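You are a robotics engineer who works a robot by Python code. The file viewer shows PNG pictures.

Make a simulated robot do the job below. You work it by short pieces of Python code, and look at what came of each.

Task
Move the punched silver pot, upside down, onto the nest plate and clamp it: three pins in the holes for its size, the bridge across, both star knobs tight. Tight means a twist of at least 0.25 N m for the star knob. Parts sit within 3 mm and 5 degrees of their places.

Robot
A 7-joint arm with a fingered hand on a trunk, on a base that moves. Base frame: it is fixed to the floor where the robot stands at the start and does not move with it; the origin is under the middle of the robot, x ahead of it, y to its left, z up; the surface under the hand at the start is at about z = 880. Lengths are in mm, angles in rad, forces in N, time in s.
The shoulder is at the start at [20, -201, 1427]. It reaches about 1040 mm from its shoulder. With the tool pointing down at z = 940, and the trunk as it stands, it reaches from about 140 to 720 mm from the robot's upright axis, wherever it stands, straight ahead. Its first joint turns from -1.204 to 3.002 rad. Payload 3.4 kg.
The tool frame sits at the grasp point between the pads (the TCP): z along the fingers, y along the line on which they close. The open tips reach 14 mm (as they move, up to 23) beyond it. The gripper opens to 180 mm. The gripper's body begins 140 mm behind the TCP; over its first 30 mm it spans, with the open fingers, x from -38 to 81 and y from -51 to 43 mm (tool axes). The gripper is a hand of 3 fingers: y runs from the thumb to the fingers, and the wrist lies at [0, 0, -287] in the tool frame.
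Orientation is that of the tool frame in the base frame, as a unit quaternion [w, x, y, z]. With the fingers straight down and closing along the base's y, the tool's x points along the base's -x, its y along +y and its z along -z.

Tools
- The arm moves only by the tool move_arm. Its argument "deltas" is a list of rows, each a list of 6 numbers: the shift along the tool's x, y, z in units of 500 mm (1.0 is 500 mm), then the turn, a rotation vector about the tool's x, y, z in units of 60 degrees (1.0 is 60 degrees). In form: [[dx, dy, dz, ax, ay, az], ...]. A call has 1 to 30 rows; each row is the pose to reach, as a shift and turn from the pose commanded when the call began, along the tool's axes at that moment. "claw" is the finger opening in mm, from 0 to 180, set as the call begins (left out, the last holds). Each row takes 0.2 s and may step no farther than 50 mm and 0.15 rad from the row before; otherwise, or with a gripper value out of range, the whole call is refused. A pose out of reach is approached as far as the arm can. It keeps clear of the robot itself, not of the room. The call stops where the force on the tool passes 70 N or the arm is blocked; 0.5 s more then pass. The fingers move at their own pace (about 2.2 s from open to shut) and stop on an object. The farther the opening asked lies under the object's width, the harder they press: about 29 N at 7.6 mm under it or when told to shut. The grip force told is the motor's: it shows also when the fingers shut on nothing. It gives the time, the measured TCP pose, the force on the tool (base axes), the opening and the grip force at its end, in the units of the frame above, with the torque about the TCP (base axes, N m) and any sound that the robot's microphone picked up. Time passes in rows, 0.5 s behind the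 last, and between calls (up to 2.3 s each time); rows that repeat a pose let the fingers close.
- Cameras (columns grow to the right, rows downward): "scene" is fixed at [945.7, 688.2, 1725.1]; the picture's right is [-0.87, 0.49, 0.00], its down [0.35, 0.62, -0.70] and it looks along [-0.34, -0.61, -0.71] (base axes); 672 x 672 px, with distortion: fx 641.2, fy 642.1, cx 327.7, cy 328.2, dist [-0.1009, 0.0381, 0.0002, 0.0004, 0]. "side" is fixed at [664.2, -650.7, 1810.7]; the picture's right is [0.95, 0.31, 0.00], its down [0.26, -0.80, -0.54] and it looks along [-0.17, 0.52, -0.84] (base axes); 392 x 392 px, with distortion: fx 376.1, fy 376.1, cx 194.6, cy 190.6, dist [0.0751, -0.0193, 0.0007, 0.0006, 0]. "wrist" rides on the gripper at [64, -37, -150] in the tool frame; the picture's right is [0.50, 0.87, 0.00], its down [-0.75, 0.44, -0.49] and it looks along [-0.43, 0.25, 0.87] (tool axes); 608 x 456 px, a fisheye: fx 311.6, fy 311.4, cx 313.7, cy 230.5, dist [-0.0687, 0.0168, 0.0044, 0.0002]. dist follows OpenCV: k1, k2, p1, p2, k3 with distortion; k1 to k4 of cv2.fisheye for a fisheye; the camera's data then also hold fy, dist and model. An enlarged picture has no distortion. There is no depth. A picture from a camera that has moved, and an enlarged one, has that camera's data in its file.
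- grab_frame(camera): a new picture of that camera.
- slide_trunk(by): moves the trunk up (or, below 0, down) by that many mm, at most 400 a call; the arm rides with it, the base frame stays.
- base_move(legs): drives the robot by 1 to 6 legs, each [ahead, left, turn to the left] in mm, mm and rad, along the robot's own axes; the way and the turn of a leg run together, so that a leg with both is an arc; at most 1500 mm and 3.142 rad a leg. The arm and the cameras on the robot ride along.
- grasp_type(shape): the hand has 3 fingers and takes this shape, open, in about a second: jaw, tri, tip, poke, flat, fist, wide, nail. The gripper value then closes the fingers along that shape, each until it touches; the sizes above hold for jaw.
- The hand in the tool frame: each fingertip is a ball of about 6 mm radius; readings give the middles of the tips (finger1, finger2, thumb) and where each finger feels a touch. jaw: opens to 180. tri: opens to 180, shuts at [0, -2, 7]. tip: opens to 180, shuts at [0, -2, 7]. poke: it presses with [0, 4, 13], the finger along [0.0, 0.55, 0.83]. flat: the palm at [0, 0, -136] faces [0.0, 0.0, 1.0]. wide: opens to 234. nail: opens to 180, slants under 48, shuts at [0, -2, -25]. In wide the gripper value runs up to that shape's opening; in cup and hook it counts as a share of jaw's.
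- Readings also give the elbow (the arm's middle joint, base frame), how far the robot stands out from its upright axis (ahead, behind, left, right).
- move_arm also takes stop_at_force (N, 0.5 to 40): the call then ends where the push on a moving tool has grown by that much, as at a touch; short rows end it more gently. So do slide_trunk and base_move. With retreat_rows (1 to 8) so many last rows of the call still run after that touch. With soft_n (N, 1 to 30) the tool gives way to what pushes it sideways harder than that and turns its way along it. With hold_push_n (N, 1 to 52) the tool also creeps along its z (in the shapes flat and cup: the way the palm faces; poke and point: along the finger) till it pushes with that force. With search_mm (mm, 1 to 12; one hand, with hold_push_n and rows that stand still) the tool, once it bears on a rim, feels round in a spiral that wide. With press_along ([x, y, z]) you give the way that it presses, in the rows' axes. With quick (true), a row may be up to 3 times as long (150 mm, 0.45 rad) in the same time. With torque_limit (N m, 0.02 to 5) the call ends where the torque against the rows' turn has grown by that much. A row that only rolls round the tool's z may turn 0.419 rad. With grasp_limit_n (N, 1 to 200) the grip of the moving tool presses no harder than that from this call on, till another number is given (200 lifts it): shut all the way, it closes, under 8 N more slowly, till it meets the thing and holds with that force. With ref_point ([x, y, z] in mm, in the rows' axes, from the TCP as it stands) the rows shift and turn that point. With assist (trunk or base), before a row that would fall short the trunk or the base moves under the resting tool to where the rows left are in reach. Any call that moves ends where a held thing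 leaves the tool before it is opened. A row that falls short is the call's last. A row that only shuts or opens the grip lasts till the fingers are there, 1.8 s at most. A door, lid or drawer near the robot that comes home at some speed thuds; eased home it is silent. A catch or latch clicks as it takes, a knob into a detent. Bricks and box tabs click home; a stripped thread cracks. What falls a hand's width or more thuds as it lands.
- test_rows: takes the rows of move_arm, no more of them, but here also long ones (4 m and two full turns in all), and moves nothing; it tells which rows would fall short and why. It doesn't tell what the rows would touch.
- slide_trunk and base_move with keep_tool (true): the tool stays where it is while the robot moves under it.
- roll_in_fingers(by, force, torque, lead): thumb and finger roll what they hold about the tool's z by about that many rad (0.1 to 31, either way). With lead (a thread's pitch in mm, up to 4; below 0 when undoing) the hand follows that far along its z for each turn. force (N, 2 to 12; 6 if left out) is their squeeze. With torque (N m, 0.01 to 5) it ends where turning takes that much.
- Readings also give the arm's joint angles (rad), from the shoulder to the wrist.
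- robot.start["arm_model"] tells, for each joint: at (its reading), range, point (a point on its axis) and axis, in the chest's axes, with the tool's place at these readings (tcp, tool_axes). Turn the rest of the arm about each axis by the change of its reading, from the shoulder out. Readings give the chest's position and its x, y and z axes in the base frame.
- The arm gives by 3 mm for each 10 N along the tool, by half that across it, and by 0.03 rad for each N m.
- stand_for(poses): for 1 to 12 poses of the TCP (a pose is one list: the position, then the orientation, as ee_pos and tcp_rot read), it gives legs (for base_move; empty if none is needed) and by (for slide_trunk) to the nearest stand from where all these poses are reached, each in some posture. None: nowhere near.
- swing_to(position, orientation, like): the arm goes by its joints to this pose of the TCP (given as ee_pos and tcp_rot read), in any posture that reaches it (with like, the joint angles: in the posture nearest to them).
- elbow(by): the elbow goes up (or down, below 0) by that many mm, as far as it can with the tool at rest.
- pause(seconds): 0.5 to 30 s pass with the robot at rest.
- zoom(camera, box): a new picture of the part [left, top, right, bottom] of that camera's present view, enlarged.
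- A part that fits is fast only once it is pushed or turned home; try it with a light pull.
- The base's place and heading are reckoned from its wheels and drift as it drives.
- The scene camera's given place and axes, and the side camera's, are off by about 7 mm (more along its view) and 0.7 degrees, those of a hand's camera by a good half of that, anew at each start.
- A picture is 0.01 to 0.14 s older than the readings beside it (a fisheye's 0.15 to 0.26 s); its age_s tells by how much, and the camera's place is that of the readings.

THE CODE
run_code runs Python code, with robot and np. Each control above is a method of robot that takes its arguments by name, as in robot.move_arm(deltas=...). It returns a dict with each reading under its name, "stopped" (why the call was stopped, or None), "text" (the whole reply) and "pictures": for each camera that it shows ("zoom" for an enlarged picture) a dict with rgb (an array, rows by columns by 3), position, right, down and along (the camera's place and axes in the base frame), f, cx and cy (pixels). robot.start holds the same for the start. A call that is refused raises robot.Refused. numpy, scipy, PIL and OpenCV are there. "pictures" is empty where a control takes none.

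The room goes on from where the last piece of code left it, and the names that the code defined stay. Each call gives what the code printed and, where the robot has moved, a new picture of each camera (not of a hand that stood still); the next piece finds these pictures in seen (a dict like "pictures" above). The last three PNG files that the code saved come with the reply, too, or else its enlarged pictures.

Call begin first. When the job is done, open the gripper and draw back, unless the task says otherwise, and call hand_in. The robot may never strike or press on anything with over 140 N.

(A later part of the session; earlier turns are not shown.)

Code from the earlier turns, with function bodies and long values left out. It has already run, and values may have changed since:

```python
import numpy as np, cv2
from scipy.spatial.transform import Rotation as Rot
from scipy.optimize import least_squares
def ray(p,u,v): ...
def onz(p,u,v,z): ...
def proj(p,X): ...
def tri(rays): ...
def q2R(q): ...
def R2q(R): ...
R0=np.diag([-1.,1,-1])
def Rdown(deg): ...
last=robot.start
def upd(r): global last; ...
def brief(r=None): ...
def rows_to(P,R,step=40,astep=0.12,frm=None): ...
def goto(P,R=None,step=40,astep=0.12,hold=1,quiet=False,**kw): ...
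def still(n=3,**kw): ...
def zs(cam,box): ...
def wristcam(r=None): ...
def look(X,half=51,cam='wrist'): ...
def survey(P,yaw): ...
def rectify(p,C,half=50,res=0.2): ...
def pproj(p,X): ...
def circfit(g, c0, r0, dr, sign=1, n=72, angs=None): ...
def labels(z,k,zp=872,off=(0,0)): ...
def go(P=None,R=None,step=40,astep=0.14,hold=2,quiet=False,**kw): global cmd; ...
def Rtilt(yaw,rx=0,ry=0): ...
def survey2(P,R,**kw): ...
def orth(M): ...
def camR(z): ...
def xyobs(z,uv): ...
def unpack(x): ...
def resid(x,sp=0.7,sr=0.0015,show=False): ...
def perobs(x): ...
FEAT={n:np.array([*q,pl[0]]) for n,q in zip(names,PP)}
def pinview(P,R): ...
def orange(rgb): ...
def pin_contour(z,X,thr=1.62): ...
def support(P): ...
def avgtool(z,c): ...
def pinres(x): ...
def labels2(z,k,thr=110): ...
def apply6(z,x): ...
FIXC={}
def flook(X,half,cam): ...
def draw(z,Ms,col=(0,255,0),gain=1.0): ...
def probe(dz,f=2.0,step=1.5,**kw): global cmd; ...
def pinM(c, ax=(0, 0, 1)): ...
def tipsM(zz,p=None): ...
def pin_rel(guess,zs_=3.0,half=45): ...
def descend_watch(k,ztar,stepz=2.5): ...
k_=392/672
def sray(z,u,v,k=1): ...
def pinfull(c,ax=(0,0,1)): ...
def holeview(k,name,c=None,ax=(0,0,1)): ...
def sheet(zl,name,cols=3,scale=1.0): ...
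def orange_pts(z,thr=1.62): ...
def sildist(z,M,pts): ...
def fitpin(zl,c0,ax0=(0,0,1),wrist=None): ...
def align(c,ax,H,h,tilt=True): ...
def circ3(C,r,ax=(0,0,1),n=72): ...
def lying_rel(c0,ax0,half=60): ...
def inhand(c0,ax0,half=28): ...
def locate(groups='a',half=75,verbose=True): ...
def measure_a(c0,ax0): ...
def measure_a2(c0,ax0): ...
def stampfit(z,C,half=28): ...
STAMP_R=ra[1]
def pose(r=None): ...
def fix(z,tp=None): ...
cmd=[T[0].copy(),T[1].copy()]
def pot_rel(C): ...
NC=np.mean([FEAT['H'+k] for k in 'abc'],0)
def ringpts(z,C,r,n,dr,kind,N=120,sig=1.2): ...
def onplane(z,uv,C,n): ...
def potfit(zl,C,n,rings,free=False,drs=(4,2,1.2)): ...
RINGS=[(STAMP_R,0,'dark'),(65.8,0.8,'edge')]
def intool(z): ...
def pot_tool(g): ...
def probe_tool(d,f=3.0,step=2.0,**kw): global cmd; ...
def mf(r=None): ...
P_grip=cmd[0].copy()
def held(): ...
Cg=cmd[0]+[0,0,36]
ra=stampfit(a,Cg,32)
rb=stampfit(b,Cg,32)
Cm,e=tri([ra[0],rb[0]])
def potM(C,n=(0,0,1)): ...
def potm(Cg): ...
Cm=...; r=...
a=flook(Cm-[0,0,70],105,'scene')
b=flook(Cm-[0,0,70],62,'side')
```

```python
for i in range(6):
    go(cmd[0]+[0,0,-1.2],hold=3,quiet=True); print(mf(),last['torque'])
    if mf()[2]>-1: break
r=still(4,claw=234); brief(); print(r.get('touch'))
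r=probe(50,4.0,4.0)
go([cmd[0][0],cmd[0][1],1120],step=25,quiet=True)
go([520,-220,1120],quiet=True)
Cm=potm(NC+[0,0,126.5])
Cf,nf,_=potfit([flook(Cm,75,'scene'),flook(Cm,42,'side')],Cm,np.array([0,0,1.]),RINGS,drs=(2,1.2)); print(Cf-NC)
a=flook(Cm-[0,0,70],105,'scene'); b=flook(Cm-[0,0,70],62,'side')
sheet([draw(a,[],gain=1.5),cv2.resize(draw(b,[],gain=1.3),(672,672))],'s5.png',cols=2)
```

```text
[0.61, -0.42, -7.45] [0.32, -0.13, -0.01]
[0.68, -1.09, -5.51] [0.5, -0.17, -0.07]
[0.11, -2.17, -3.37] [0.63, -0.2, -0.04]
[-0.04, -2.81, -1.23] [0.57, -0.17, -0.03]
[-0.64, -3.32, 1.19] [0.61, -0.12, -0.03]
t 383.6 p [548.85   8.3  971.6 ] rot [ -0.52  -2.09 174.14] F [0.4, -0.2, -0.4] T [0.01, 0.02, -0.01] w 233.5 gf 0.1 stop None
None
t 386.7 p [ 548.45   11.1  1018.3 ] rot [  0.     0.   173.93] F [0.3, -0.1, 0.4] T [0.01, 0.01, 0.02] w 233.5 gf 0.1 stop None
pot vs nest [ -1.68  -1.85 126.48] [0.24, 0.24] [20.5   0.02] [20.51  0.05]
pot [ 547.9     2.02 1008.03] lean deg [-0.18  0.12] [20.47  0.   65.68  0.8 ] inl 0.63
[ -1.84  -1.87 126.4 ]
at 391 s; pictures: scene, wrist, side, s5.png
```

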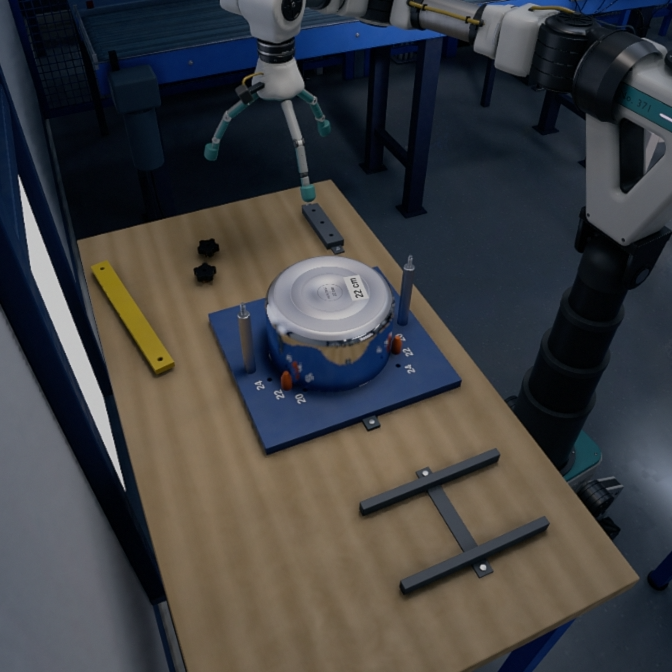

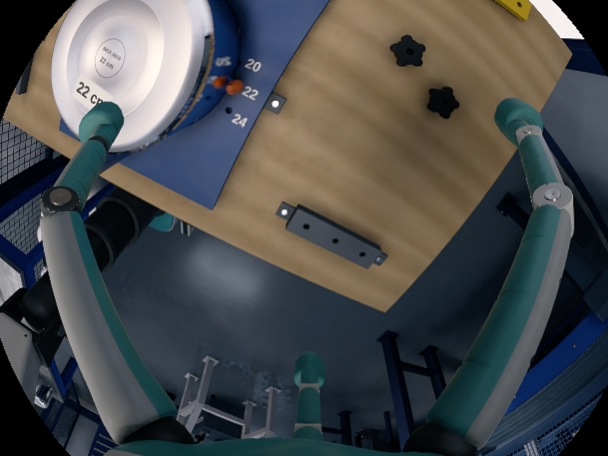

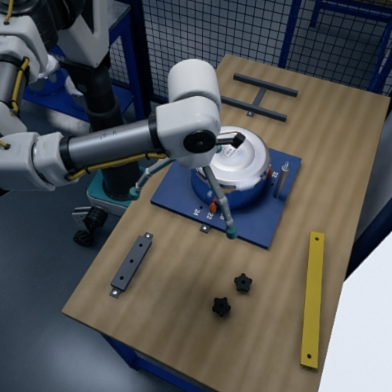

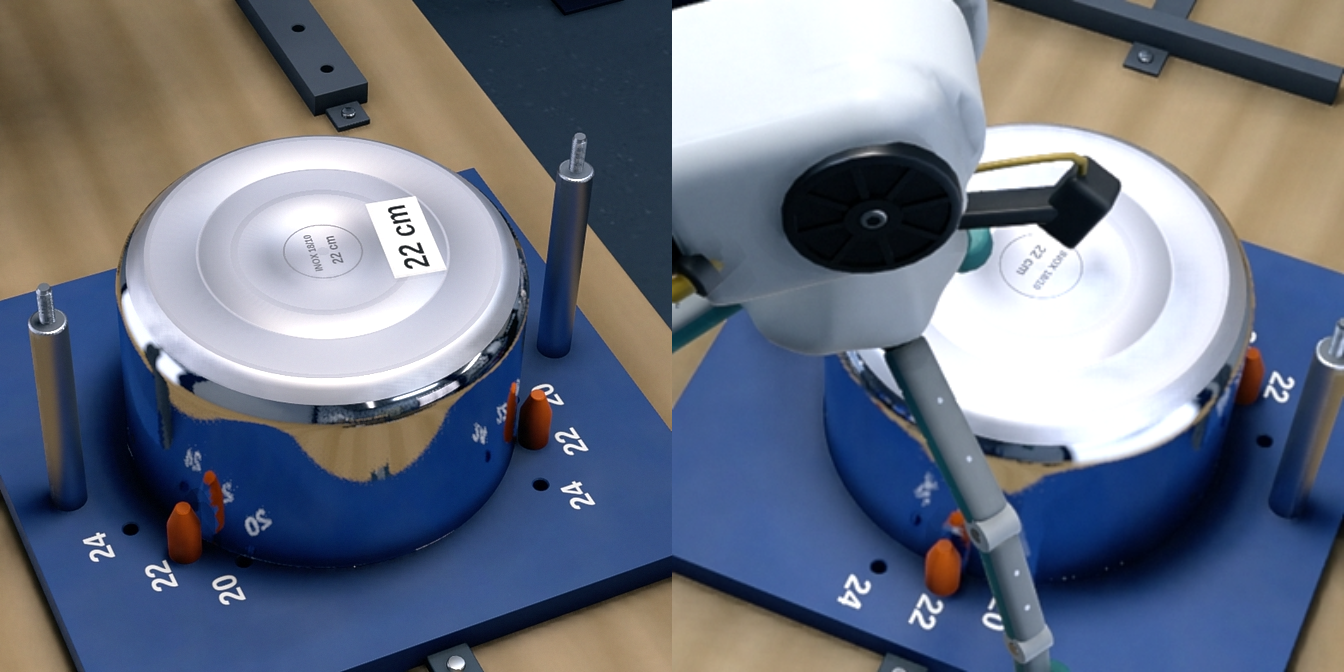

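```python
go([548,8,1120],Rdown(186),quiet=True)
go([548,8,1030],step=20,hold=3)
g,z_=pot_tool([0,0,-22])
d=cmd[1]@R0@np.array([g[0],g[1],0]); print(d)
go(cmd[0]+d+[0,0,-6],hold=1,quiet=True)
r=probe(-50,3.0,3.0); print(r.get('touch'))
r=still(3,claw=226); print(r['fingertips'],r.get('touch'))
u=np.array([np.cos(np.radians(42)),np.sin(np.radians(42)),0])
Cm=potm(NC+[-1.7,-1.8,126.5]); s0=(Cm-NC)@u
for i in range(14):
    go(cmd[0]+u*1.2,hold=2,quiet=True); print(i,mf(),[t is not None for t in last.get('touch') or []],end=' ')
    Cm=potm(NC+[-1,-1,126.5])
    if (Cm-NC)@u>-0.7 or np.linalg.norm(mf())>14: break
```

```text
t 394.6 p [ 548.95    4.8  1029.9 ] rot [  -0.     -0.35 -174.15] F [-0.1, 0.0, 0.3] T [-0.01, 0.02, 0.02] w 233.5 gf 0.0 stop None
   err [ 0.95 -3.2  -0.1 ] [-0.23 -0.01 -0.16]
   stamp in hand frame [ -2.7   -2.76 -16.57] r 21.11 e 0.1
[ 2.39  3.02 -0.  ]
t 399.6 p [550.85  10.4  973.7 ] rot [  -0.     -0.35 -174.15] F [1.2, -0.3, -0.3] T [-0.02, 0.01, 0.01] w 233.5 gf 0.1 stop None
None
[[102.3, 59.6, -8.5], [-104.3, 59.5, -9.8], [-0.1, -118.8, -6.6]] None
pot vs nest [ -1.7   -1.79 126.41] [0.23, 0.23] [20.51  0.03] [20.52  0.05]
0 [0.1, -0.23, -0.12] [False, True, False] pot vs nest [ -1.7   -1.8  126.43] [0.23, 0.23] [20.51  0.03] [20.51  0.05]
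1 [-0.64, -0.09, 0.19] [False, True, False] pot vs nest [ -1.69  -1.79 126.43] [0.23, 0.23] [20.51  0.02] [20.52  0.05]
2 [-2.25, -1.26, 0.39] [False, True, False] pot vs nest [ -1.7   -1.8  126.42] [0.23, 0.23] [20.51  0.03] [20.52  0.05]
3 [-2.57, -1.92, 0.67] [False, True, False] pot vs nest [ -0.78  -1.13 126.42] [0.25, 0.25] [20.51  0.02] [20.51  0.05]
4 [-2.75, -2.11, -0.05] [False, True, False] pot vs nest [ -0.02  -0.43 126.43] [0.23, 0.23] [20.5   0.03] [20.51  0.05]
at 405 s; pictures: scene, wrist, side, 582_zoom.png, 584_zoom.png, 585_zoom.png
```

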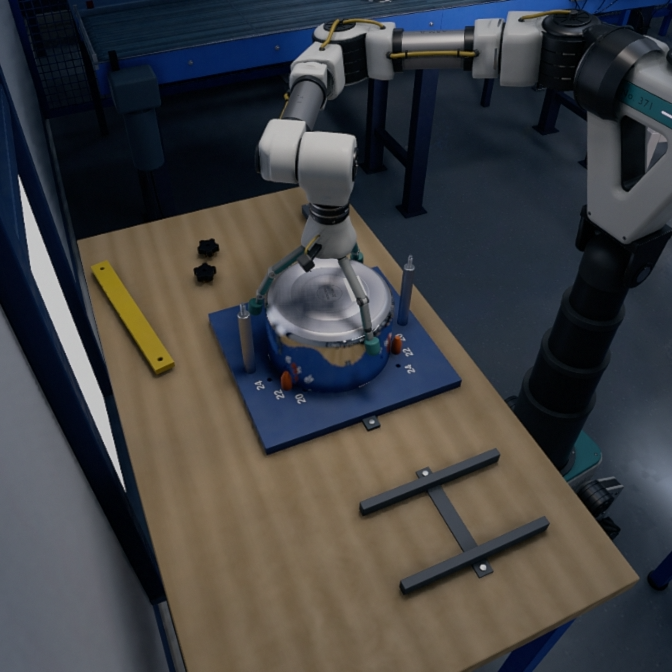

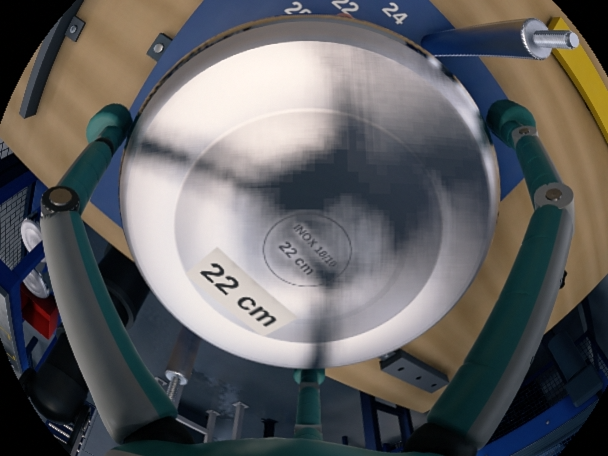

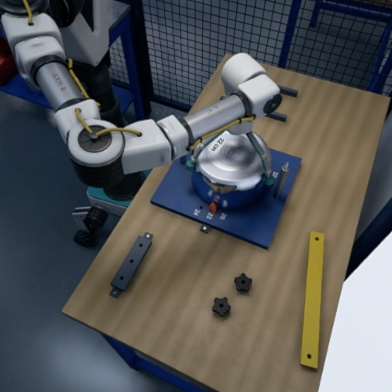

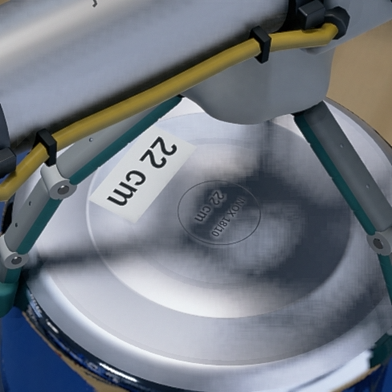

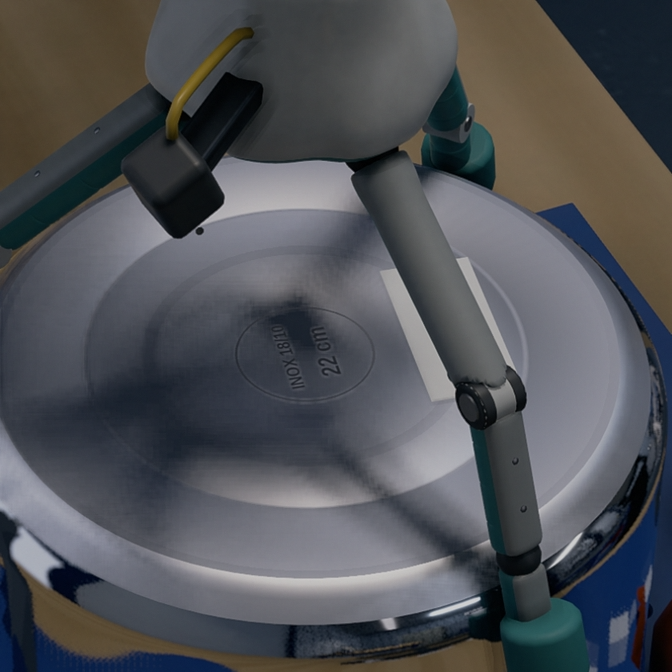

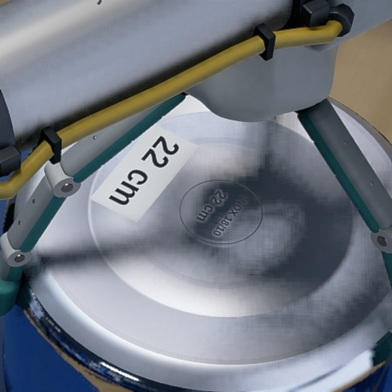

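```python
go(cmd[0]-u*4,hold=0,quiet=True); r=still(3,claw=234); print(r.get('touch'))
r=probe(48,4.0,4.0)
go([cmd[0][0],cmd[0][1],1120],step=25,quiet=True)
r=upd(robot.grasp_type(shape='jaw'))
go([400,-300,1120],Rdown(60),quiet=True,claw=40)
Cm=potm(NC+[0,0,126.5])
go([170,-420,1100],Rdown(30),quiet=True)
go([170,-420,880],Rtilt(30,0,-5),step=30); print(last['joint angles'])
w=robot.grab_frame(camera='wrist')['pictures']['wrist']
sheet([cv2.resize(np.clip((w['rgb']/255.)**0.6*255,0,255).astype(np.uint8),None,fx=2,fy=2,interpolation=cv2.INTER_CUBIC)],'s5.png',cols=1)
```

```text
None
t 409.1 p [ 552.95   11.3  1021.8 ] rot [   0.17   -0.35 -174.15] F [-0.8, 0.1, -0.1] T [0.01, 0.01, 0.0] w 233.6 gf 0.0 stop None
pot vs nest [  0.61  -0.05 126.51] [0.26, 0.26] [20.5   0.02] [20.53  0.03]
t 420.2 p [ 171.05 -422.3   881.  ] rot [-1.51 -4.75 30.03] F [-0.4, -0.8, -0.3] T [0.03, 0.03, -0.02] w 39.4 gf 0.1 stop None
   err [ 1.05 -2.3   1.  ] [-0.22  0.08  0.04]
[1.581, 2.358, -1.897, 1.944, -1.665, 1.18, 0.642]
at 420 s; pictures: scene, wrist, side, s5.png
```

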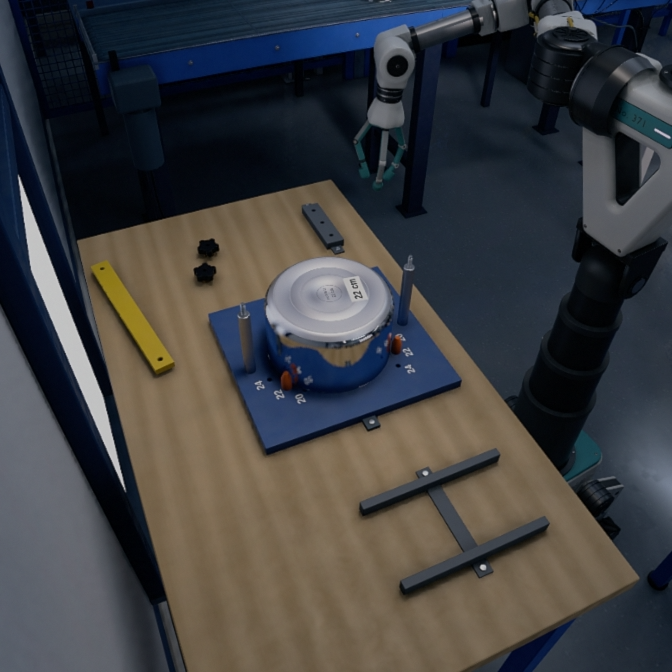

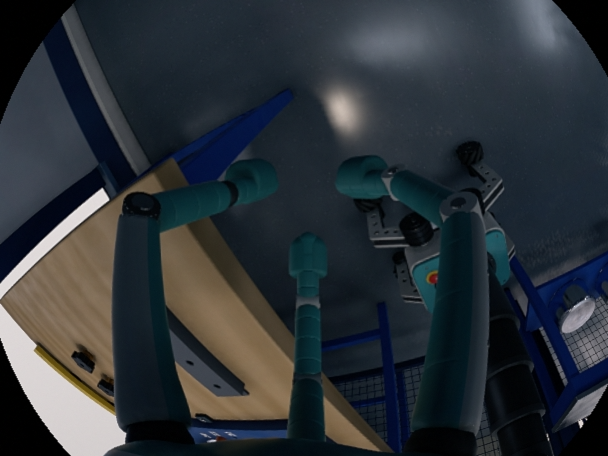

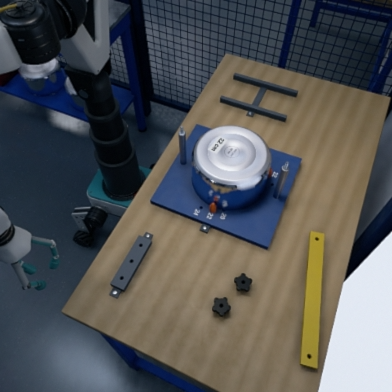

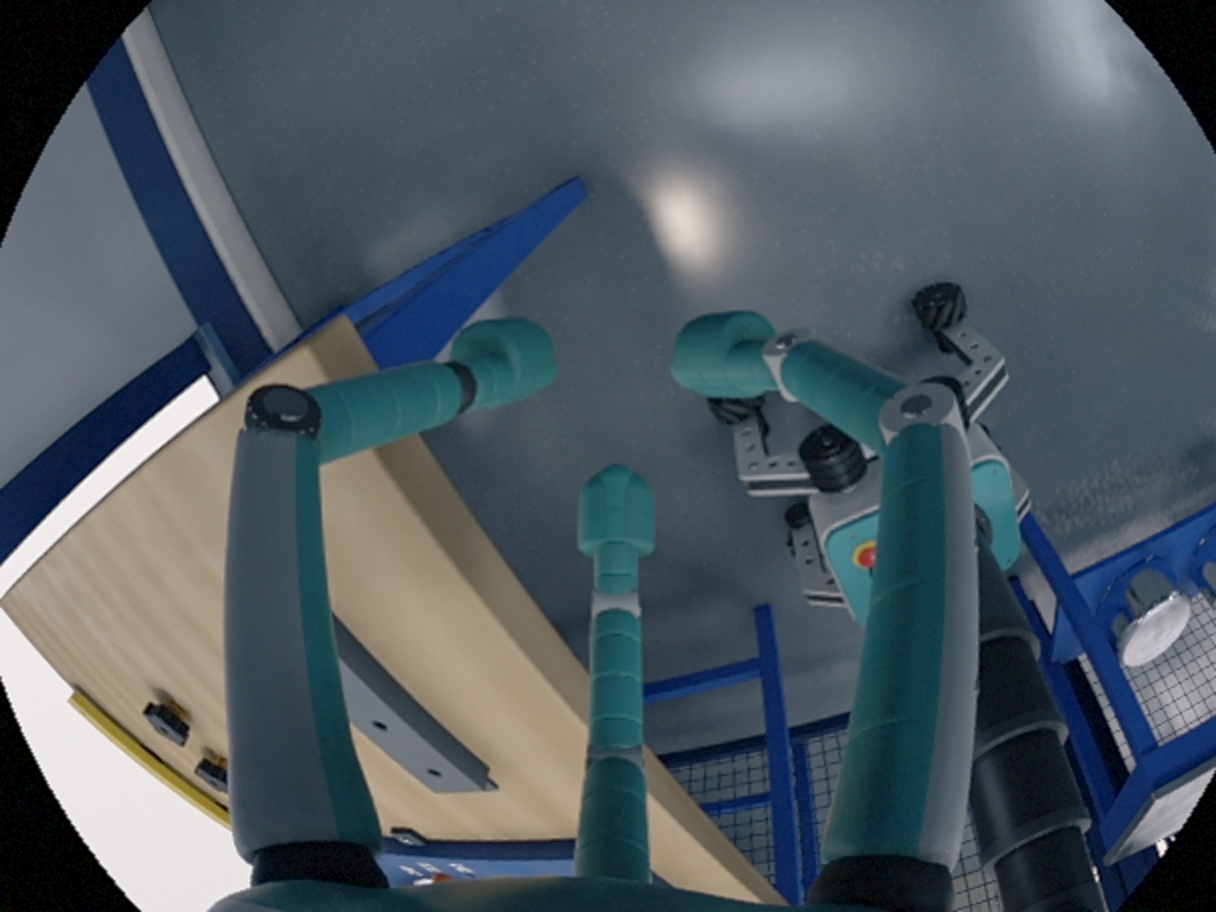

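```python
go([170,-420,1120],Rdown(30),step=35,quiet=True)
go([380,-250,1120],Rdown(90),quiet=True)
B1=np.array([852,-420,878.]); B2=np.array([831,-117,878.]); K1=np.array([633,-374,882.]); K2=np.array([670,-299,882.])
zb_={(n,c):flook(X,22 if c=='scene' else 15,c) for n,X in (('B1',B1),('B2',B2),('K1',K1),('K2',K2)) for c in ('scene','side')}
sheet([cv2.resize(draw(zb_[n,c],[],gain=2 if n[0]=='B' else 3.5),(672,672)) for n in ('B1','B2') for c in ('scene','side')],'s5.png',cols=2)
sheet([cv2.resize(np.clip((zb_[n,c]['rgb']/255.)**0.5*300,0,255).astype(np.uint8),(672,672)) for n in ('K1','K2') for c in ('scene','side')],'s6.png',cols=2)
```

```text
at 425 s; pictures: scene, wrist, side, s5.png, s6.png
```

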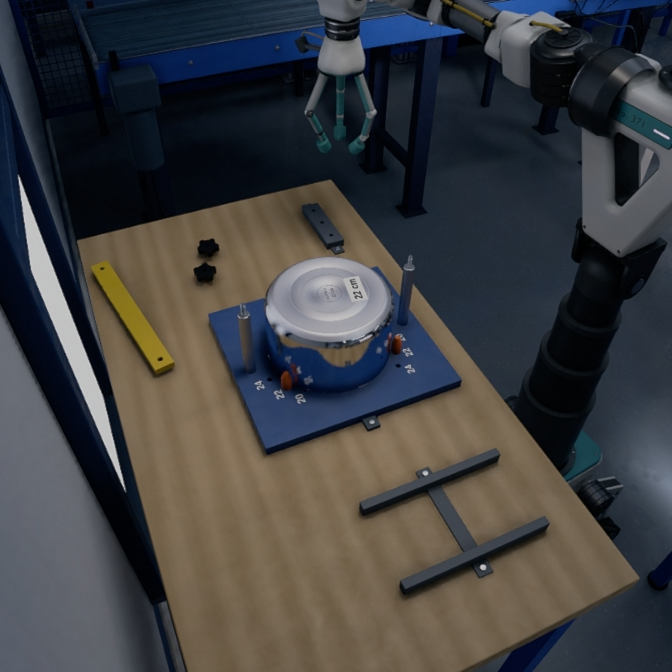

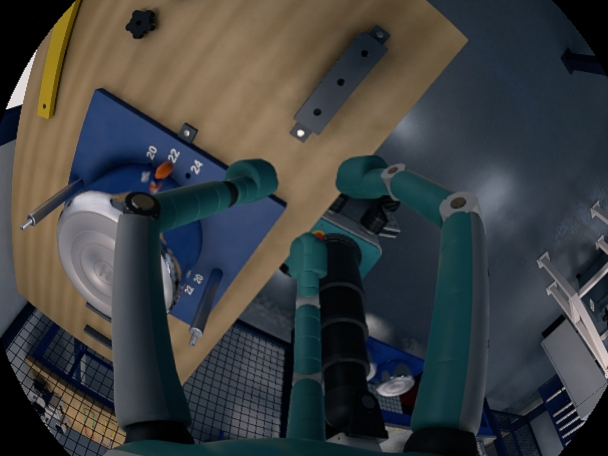

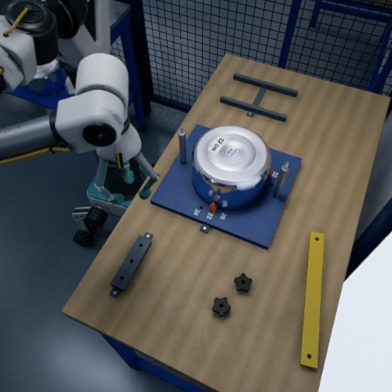

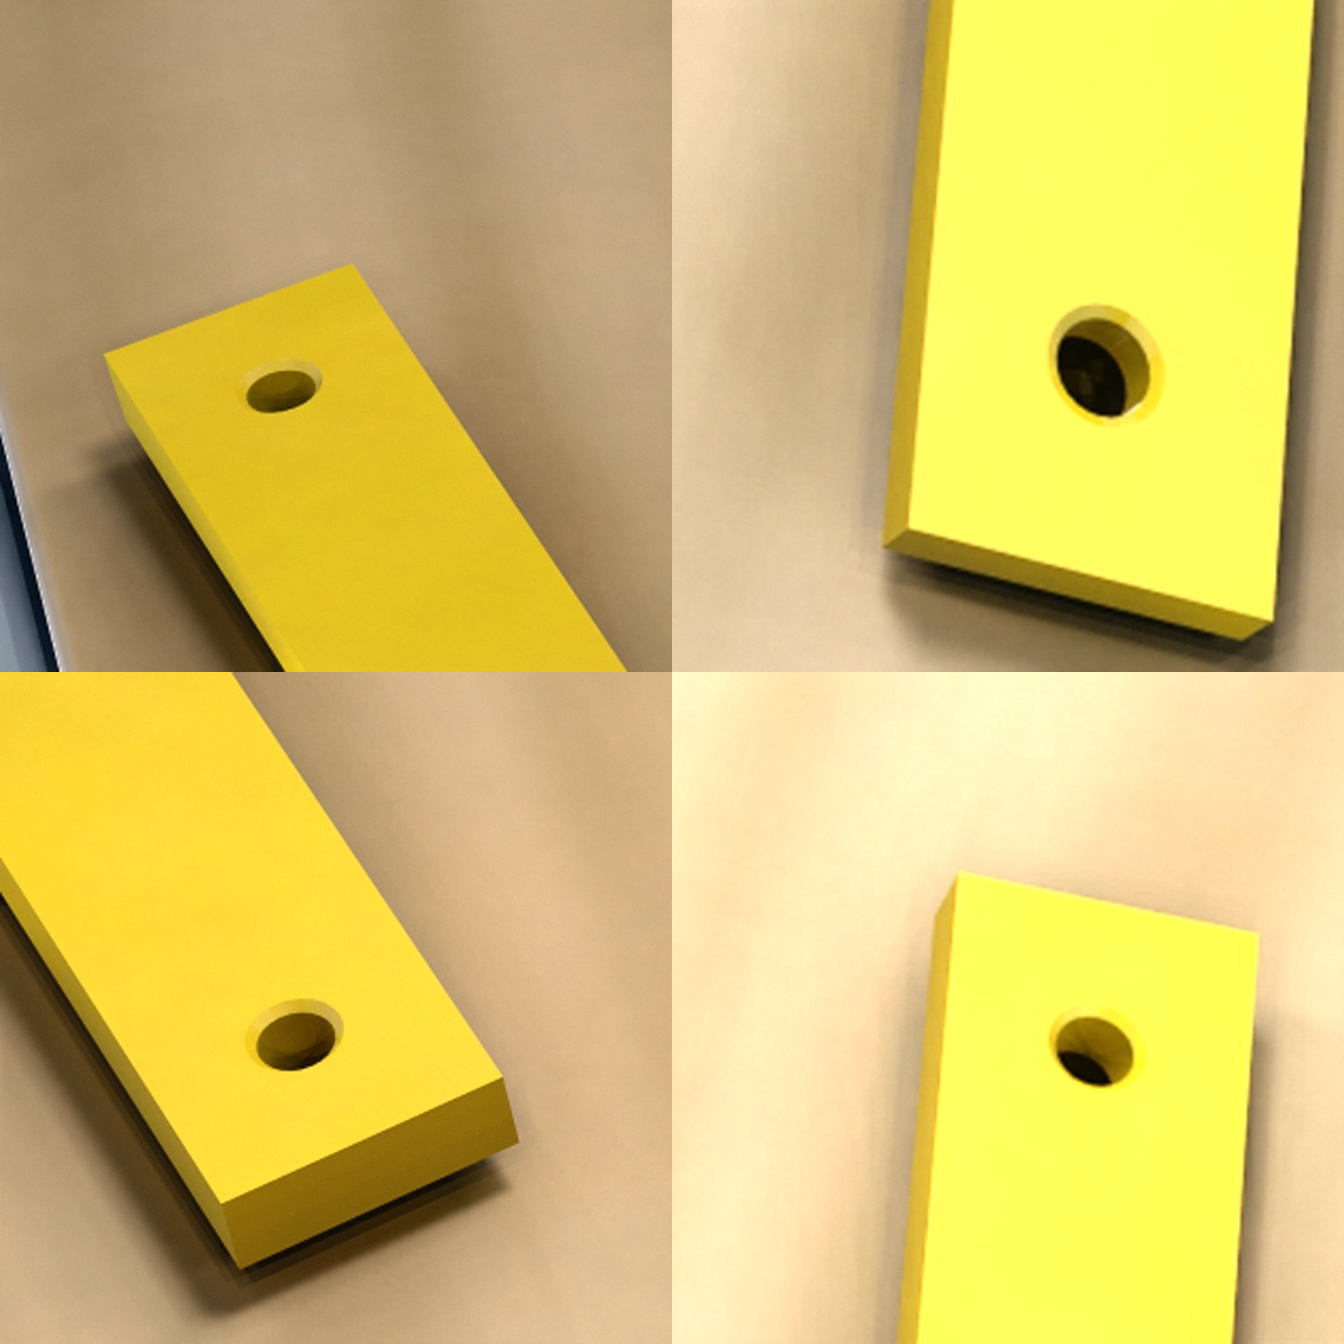

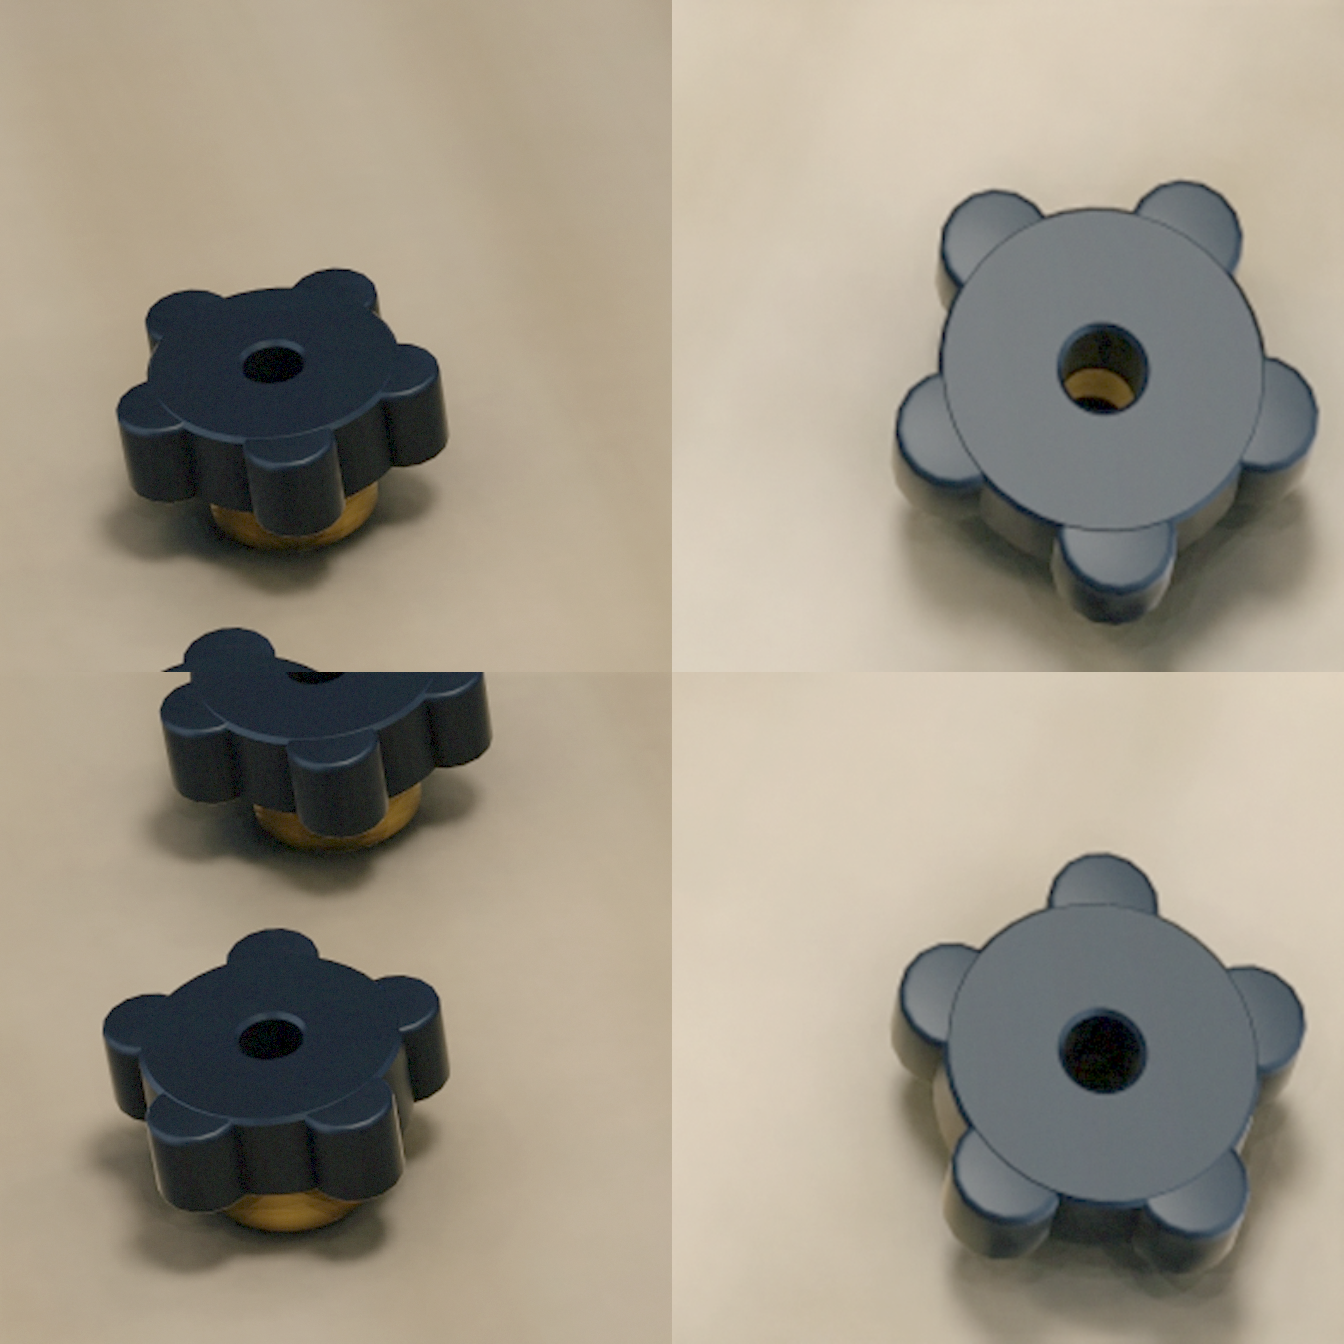

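```python
def T2(n,a,b):
    oy=672 if n[1]=='2' else 0
    X,e=tri([sray(zb_[n,'scene'],a[0],a[1]-oy),sray(zb_[n,'side'],b[0]-672,b[1]-oy,k_)]); print(n,X,e); return X
c11=T2('B1',(104,354),(1273,621)); c12=T2('B1',(353,263),(909,528)); BH1=T2('B1',(280,385),(1106,366))
c21=T2('B2',(222,1202),(1259,935)); c22=T2('B2',(502,1077),(959,873)); BH2=T2('B2',(295,1035),(1097,1049)); c23=T2('B2',(519,1142),(935,917))
print('width',np.linalg.norm(c11-c12),np.linalg.norm(c21-c22),'len',np.linalg.norm(c11-c21),np.linalg.norm(c12-c22),'holes',np.linalg.norm(BH1-BH2))
BC=(c11+c12+c21+c22)/4; bd=(c21+c22-c11-c12); bd/=np.linalg.norm(bd); print(BC,np.degrees(np.arctan2(bd[1],bd[0])),bd)
z_=zb_['B2','scene']; print('hole dia',np.linalg.norm(onz(z_,256,1047-672,BH2[2]-1.5)-onz(z_,336,1036-672,BH2[2]-1.5)),'chamfer',np.linalg.norm(onz(z_,246,1043-672,BH2[2])-onz(z_,344,1027-672,BH2[2])))
K1=T2('K1',(273,362),(1103,368)); K2=T2('K2',(271,1035),(1103,1050))
def lobes(z,K):
    im,f=rectify(z,K,30,0.1); return im
sheet([np.clip((lobes(zb_[n,'side'],K)/255.)**0.5*300,0,255).astype(np.uint8) for n,K in (('K1',K1),('K2',K2))]+[np.clip((draw(zb_['K1','scene'],[circ3(K1,18.5),circ3(K1-[0,0,14],18.5),circ3([*K1[:2],861.5],12)])/255.)**0.5*300,0,255).astype(np.uint8)],'s6.png')
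```

```text
B1 [ 871.15 -430.01  881.08] [0.46, 0.46]
B1 [ 835.36 -432.81  881.09] [0.43, 0.43]
B1 [ 851.66 -411.53  881.07] [0.47, 0.47]
B2 [844.71 -92.04 881.38] [0.51, 0.51]
B2 [809.05 -94.83 881.12] [0.3, 0.3]
B2 [ 828.39 -113.36  881.04] [0.43, 0.43]
B2 [809.02 -94.83 869.34] [0.36, 0.36]
width 35.89804867384034 35.7703708952355 len 338.9976353074789 338.9986502467778 holes 299.0807792432514
[ 840.07 -262.42  881.17] 94.4625010948499 [-0.08  1.    0.  ]
hole dia 9.400426637772362 chamfer 11.514739980132065
K1 [ 633.69 -368.12  887.12] [0.19, 0.19]
K2 [ 670.07 -294.65  887.29] [0.22, 0.22]
at 425 s; pictures: s6.png
```

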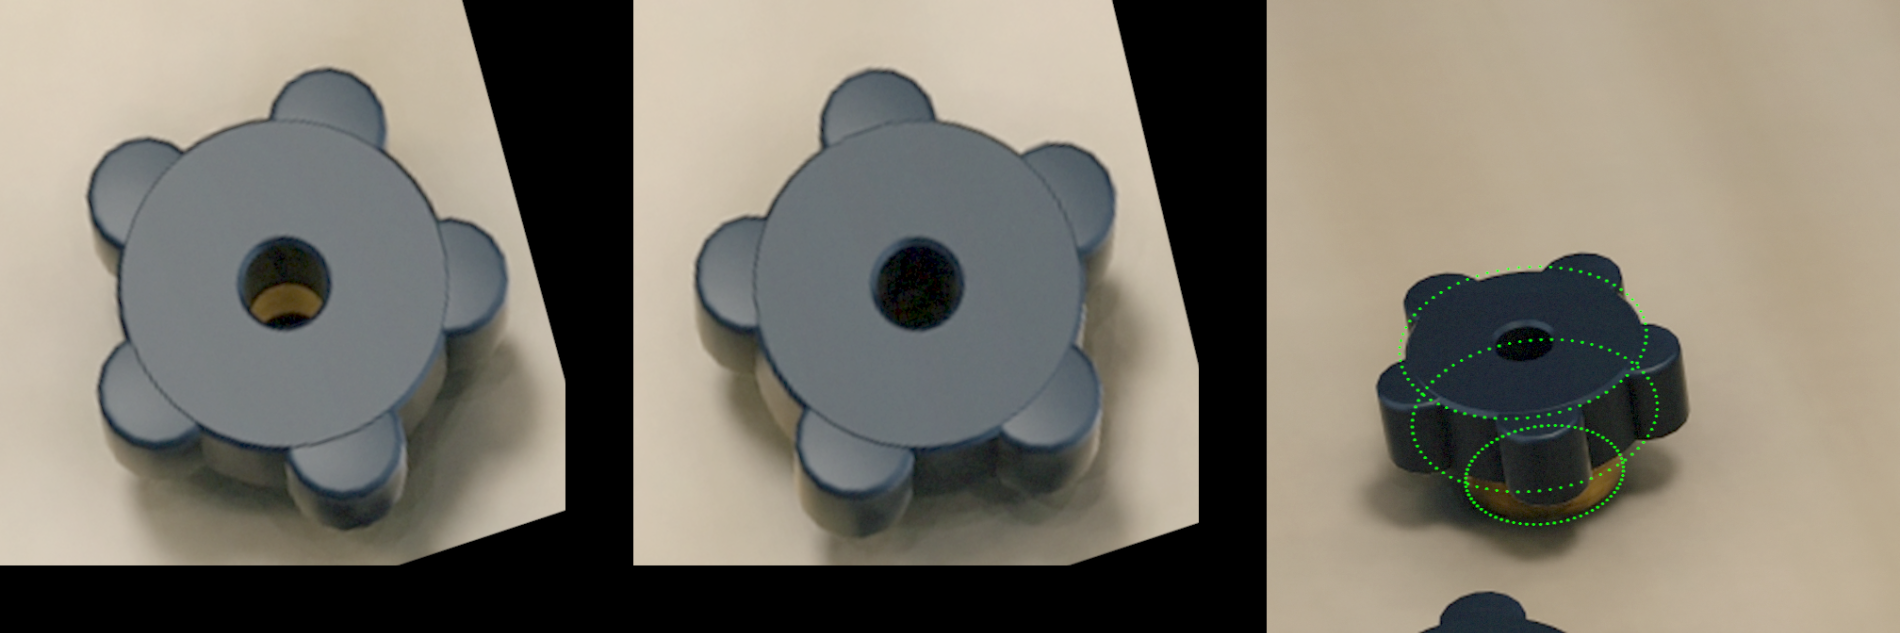

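```python
wf=fix(w)
for uv in ((160/2,20/2),(230/2,190/2),(300/2,325/2)): print('floor line',onz(wf,*uv,0))
a=zs('side',[282,150,392,392]); b=zs('scene',[0,140,200,480])
sheet([np.clip((b['rgb']/255.)**0.5*280,0,255).astype(np.uint8),cv2.resize(np.clip((a['rgb']/255.)**0.6*255,0,255).astype(np.uint8),(672,672))],'s6.png',cols=2)
A_,B_=apply6(a,FIXC['side']),apply6(b,FIXC['scene'])
```

```text
floor line [  834.93 -1382.17     0.  ]
floor line [ 899.39 -899.5     0.  ]
floor line [ 940.09 -558.89    0.  ]
at 425 s; pictures: s6.png
```

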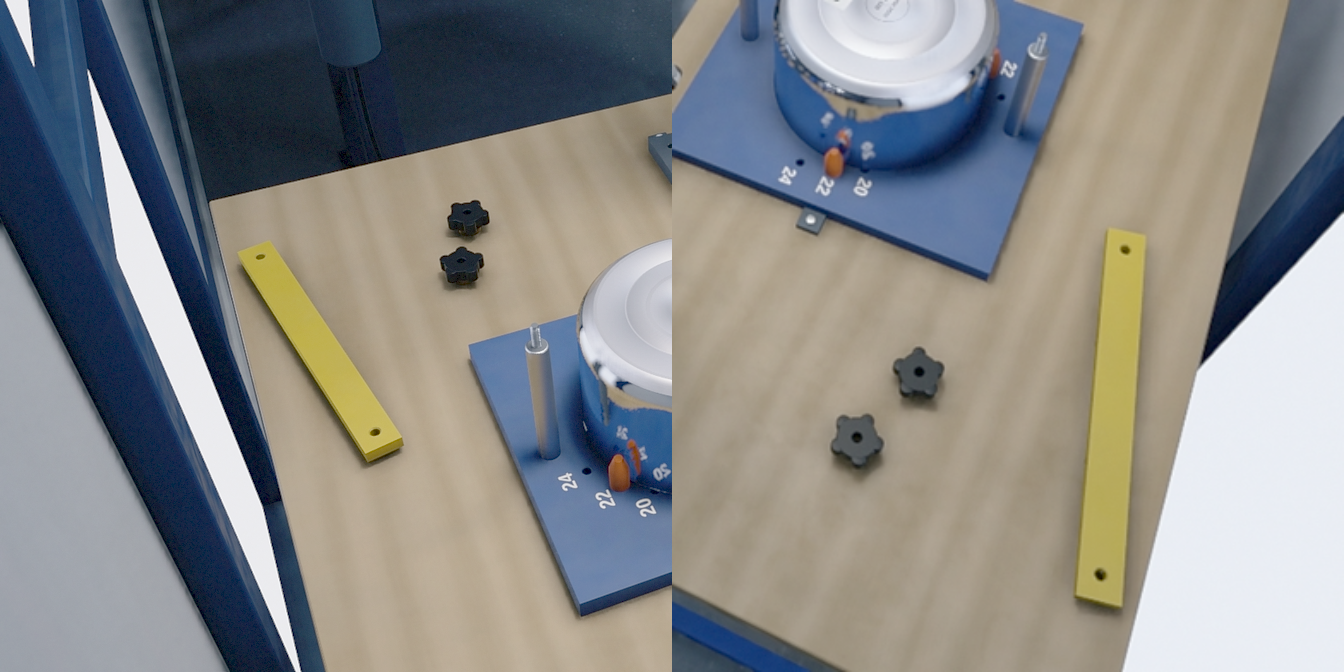

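```python
go([440,-50,1130],Rdown(270),quiet=True,claw=120)
r=upd(robot.base_move(legs=[[0,-220,0],[90,0,0]])); print(r['text'])
r=upd(robot.pause(seconds=1.5)); cmd=list(pose()); print(r['robot x, y, heading'])
go([560,-220,1080],Rdown(90),hold=3)
w=robot.grab_frame(camera='wrist')['pictures']['wrist']
```

```text
clock: 433.7
ee_pos: [532.1, -280.8, 1128.3]
tcp_rot: [0.0, 0.706, 0.708, 0.0]
wrist_force: [-0.6, -0.8, 0.4]
torque: [0.03, -0.02, 0.0]
gripper_width: 120.0
gripper_force: 0.1
shape: jaw
fingertips: [[56.9, 33.5, 7.5], [-57.1, 33.0, 7.8], [-0.4, -65.7, 6.7]]
joint angles: [1.559, 1.073, -1.192, 2.042, -1.422, 1.897, -2.149]
elbow: [376.0, -569.6, 1303.8]
trunk travel left (down, up): [-401.0, 141.0]
robot x, y, heading: [134.6, -49.9, 0.01]
stands out: [502.0, 285.0, 268.0, 614.0]
chest position: [144.2, -57.4, 1294.4]
chest axes: [[0.9998, 0.0065, -0.017], [-0.0064, 0.9999, 0.0079], [0.017, -0.0078, 0.9998]]
[134.6, -49.8, 0.01]
t 437.1 p [ 539.45 -255.   1115.8 ] rot [  0.23   0.35 -39.52] F [-0.1, 0.2, 0.1] T [0.0, -0.01, -0.02] w 120.0 gf 0.0 stop None
   err [-20.55 -35.    35.8 ] [  -0.1     0.51 -129.52]
at 437 s; pictures: scene, wrist, side
```

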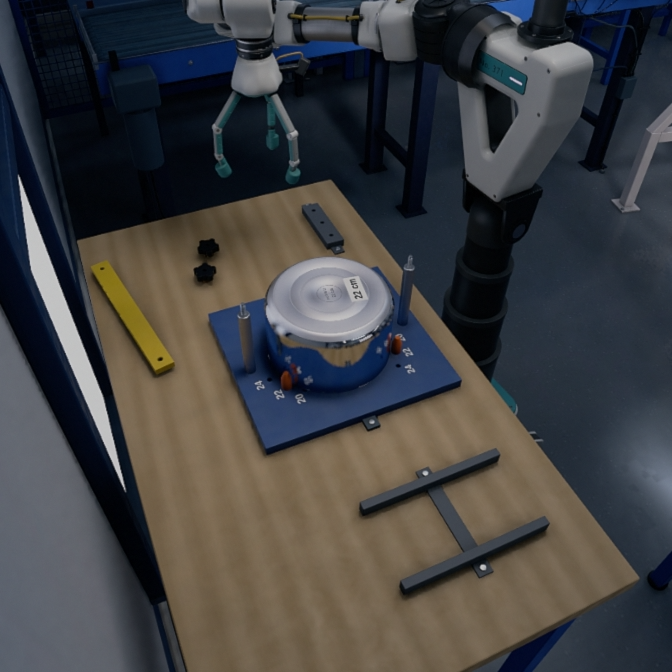

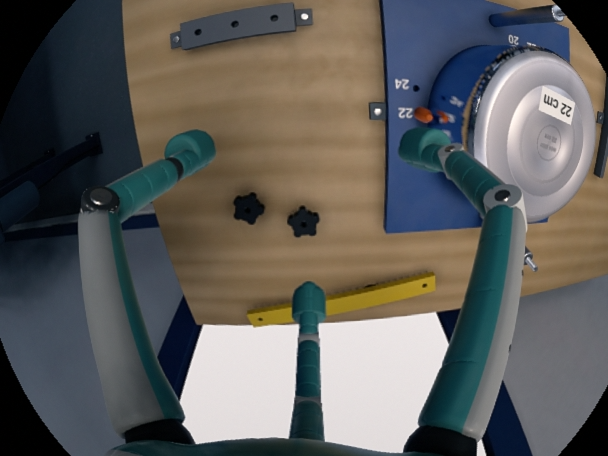

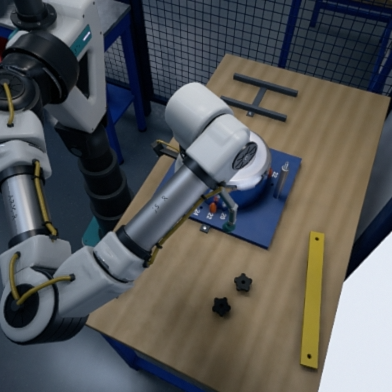

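```python
print([l for l in last['text'].split('\n')[-4:]])
cmd=list(pose())
_go=go
def go(*a,**k):
    global cmd
    r=_go(*a,**k); p,R=pose()
    if not r['stopped'] and (np.linalg.norm(p-cmd[0])>16 or Rot.from_matrix(R@cmd[1].T).magnitude()>0.09):
        cmd=[p,R]; print(r['text']); raise RuntimeError('fell short')
    return r
go([560,-200,1100],Rdown(270),hold=3)
def locate2(feats,half=40):
    """true tool pose from chosen labels"""
    ob=[]
    for n in feats:
        z_=look(FEAT[n],half); tp=fix(z_)['tool']; thr=max(50,0.55*np.percentile(z_['rgb'][...,0],99.7))
        for m,uv in labels2(fix(z_,tp),n[1],thr).items():
            if m==n: ob.append((z_,m,uv))
    def mk(x): return tp[0]+x[:3],Rot.from_rotvec(x[3:]).as_matrix()@tp[1]
    def rs(x):
        o=[(pproj(fix(z_,mk(x)),FEAT[n])[0]-uv)/z_['f']/0.0004 for z_,n,uv in ob]
        return np.r_[np.ravel(o),x[:3]/[10,10,1.5],x[3:]/[0.002,0.002,0.01]]
    s_=least_squares(rs,np.zeros(6),loss='soft_l1',x_scale=[1,1,1,.003,.003,.003]); T=mk(s_.x)
    print('  located on',[n for _,n,_ in ob],'true-reading',s_.x[:3],np.degrees(s_.x[3:]),'res',np.round(s_.fun[:-6],1)); return T
go([560,-200,1100],Rdown(200),hold=3)
T=locate2(['La20','La24','Lc24','Lb20'])
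```

```text
['robot x, y, heading: [134.7, -50.0, 0.01]', 'stands out: [511.0, 284.0, 268.0, 594.0]', 'chest position: [143.7, -53.9, 1296.4]', 'chest axes: [[0.9998, 0.0064, -0.0163], [-0.0063, 1.0, 0.0048], [0.0163, -0.0047, 0.9999]]']
t 439.3 p [ 561.15 -200.4  1099.1 ] rot [ -0.51  -0.51 -89.92] F [-0.5, 0.1, -0.5] T [-0.01, 0.0, -0.02] w 120.0 gf 0.0 stop None
   err [ 1.15 -0.4  -0.9 ] [-0.65  0.    0.08]
t 441.9 p [ 560.85 -200.7  1099.3 ] rot [   0.49   -0.65 -160.19] F [0.4, -0.7, -0.1] T [-0.05, 0.0, 0.02] w 120.0 gf 0.0 stop None
   err [ 0.85 -0.7  -0.7 ] [-0.39 -0.42 -0.19]
  located on ['La20', 'La24'] true-reading [-1.11 -8.34 -0.29] [-0.01 -0.    0.18] res [-0.1  0.   0.1 -0. ]
at 442 s; pictures: scene, wrist, side, 621_zoom.png, 622_zoom.png, 623_zoom.png
```

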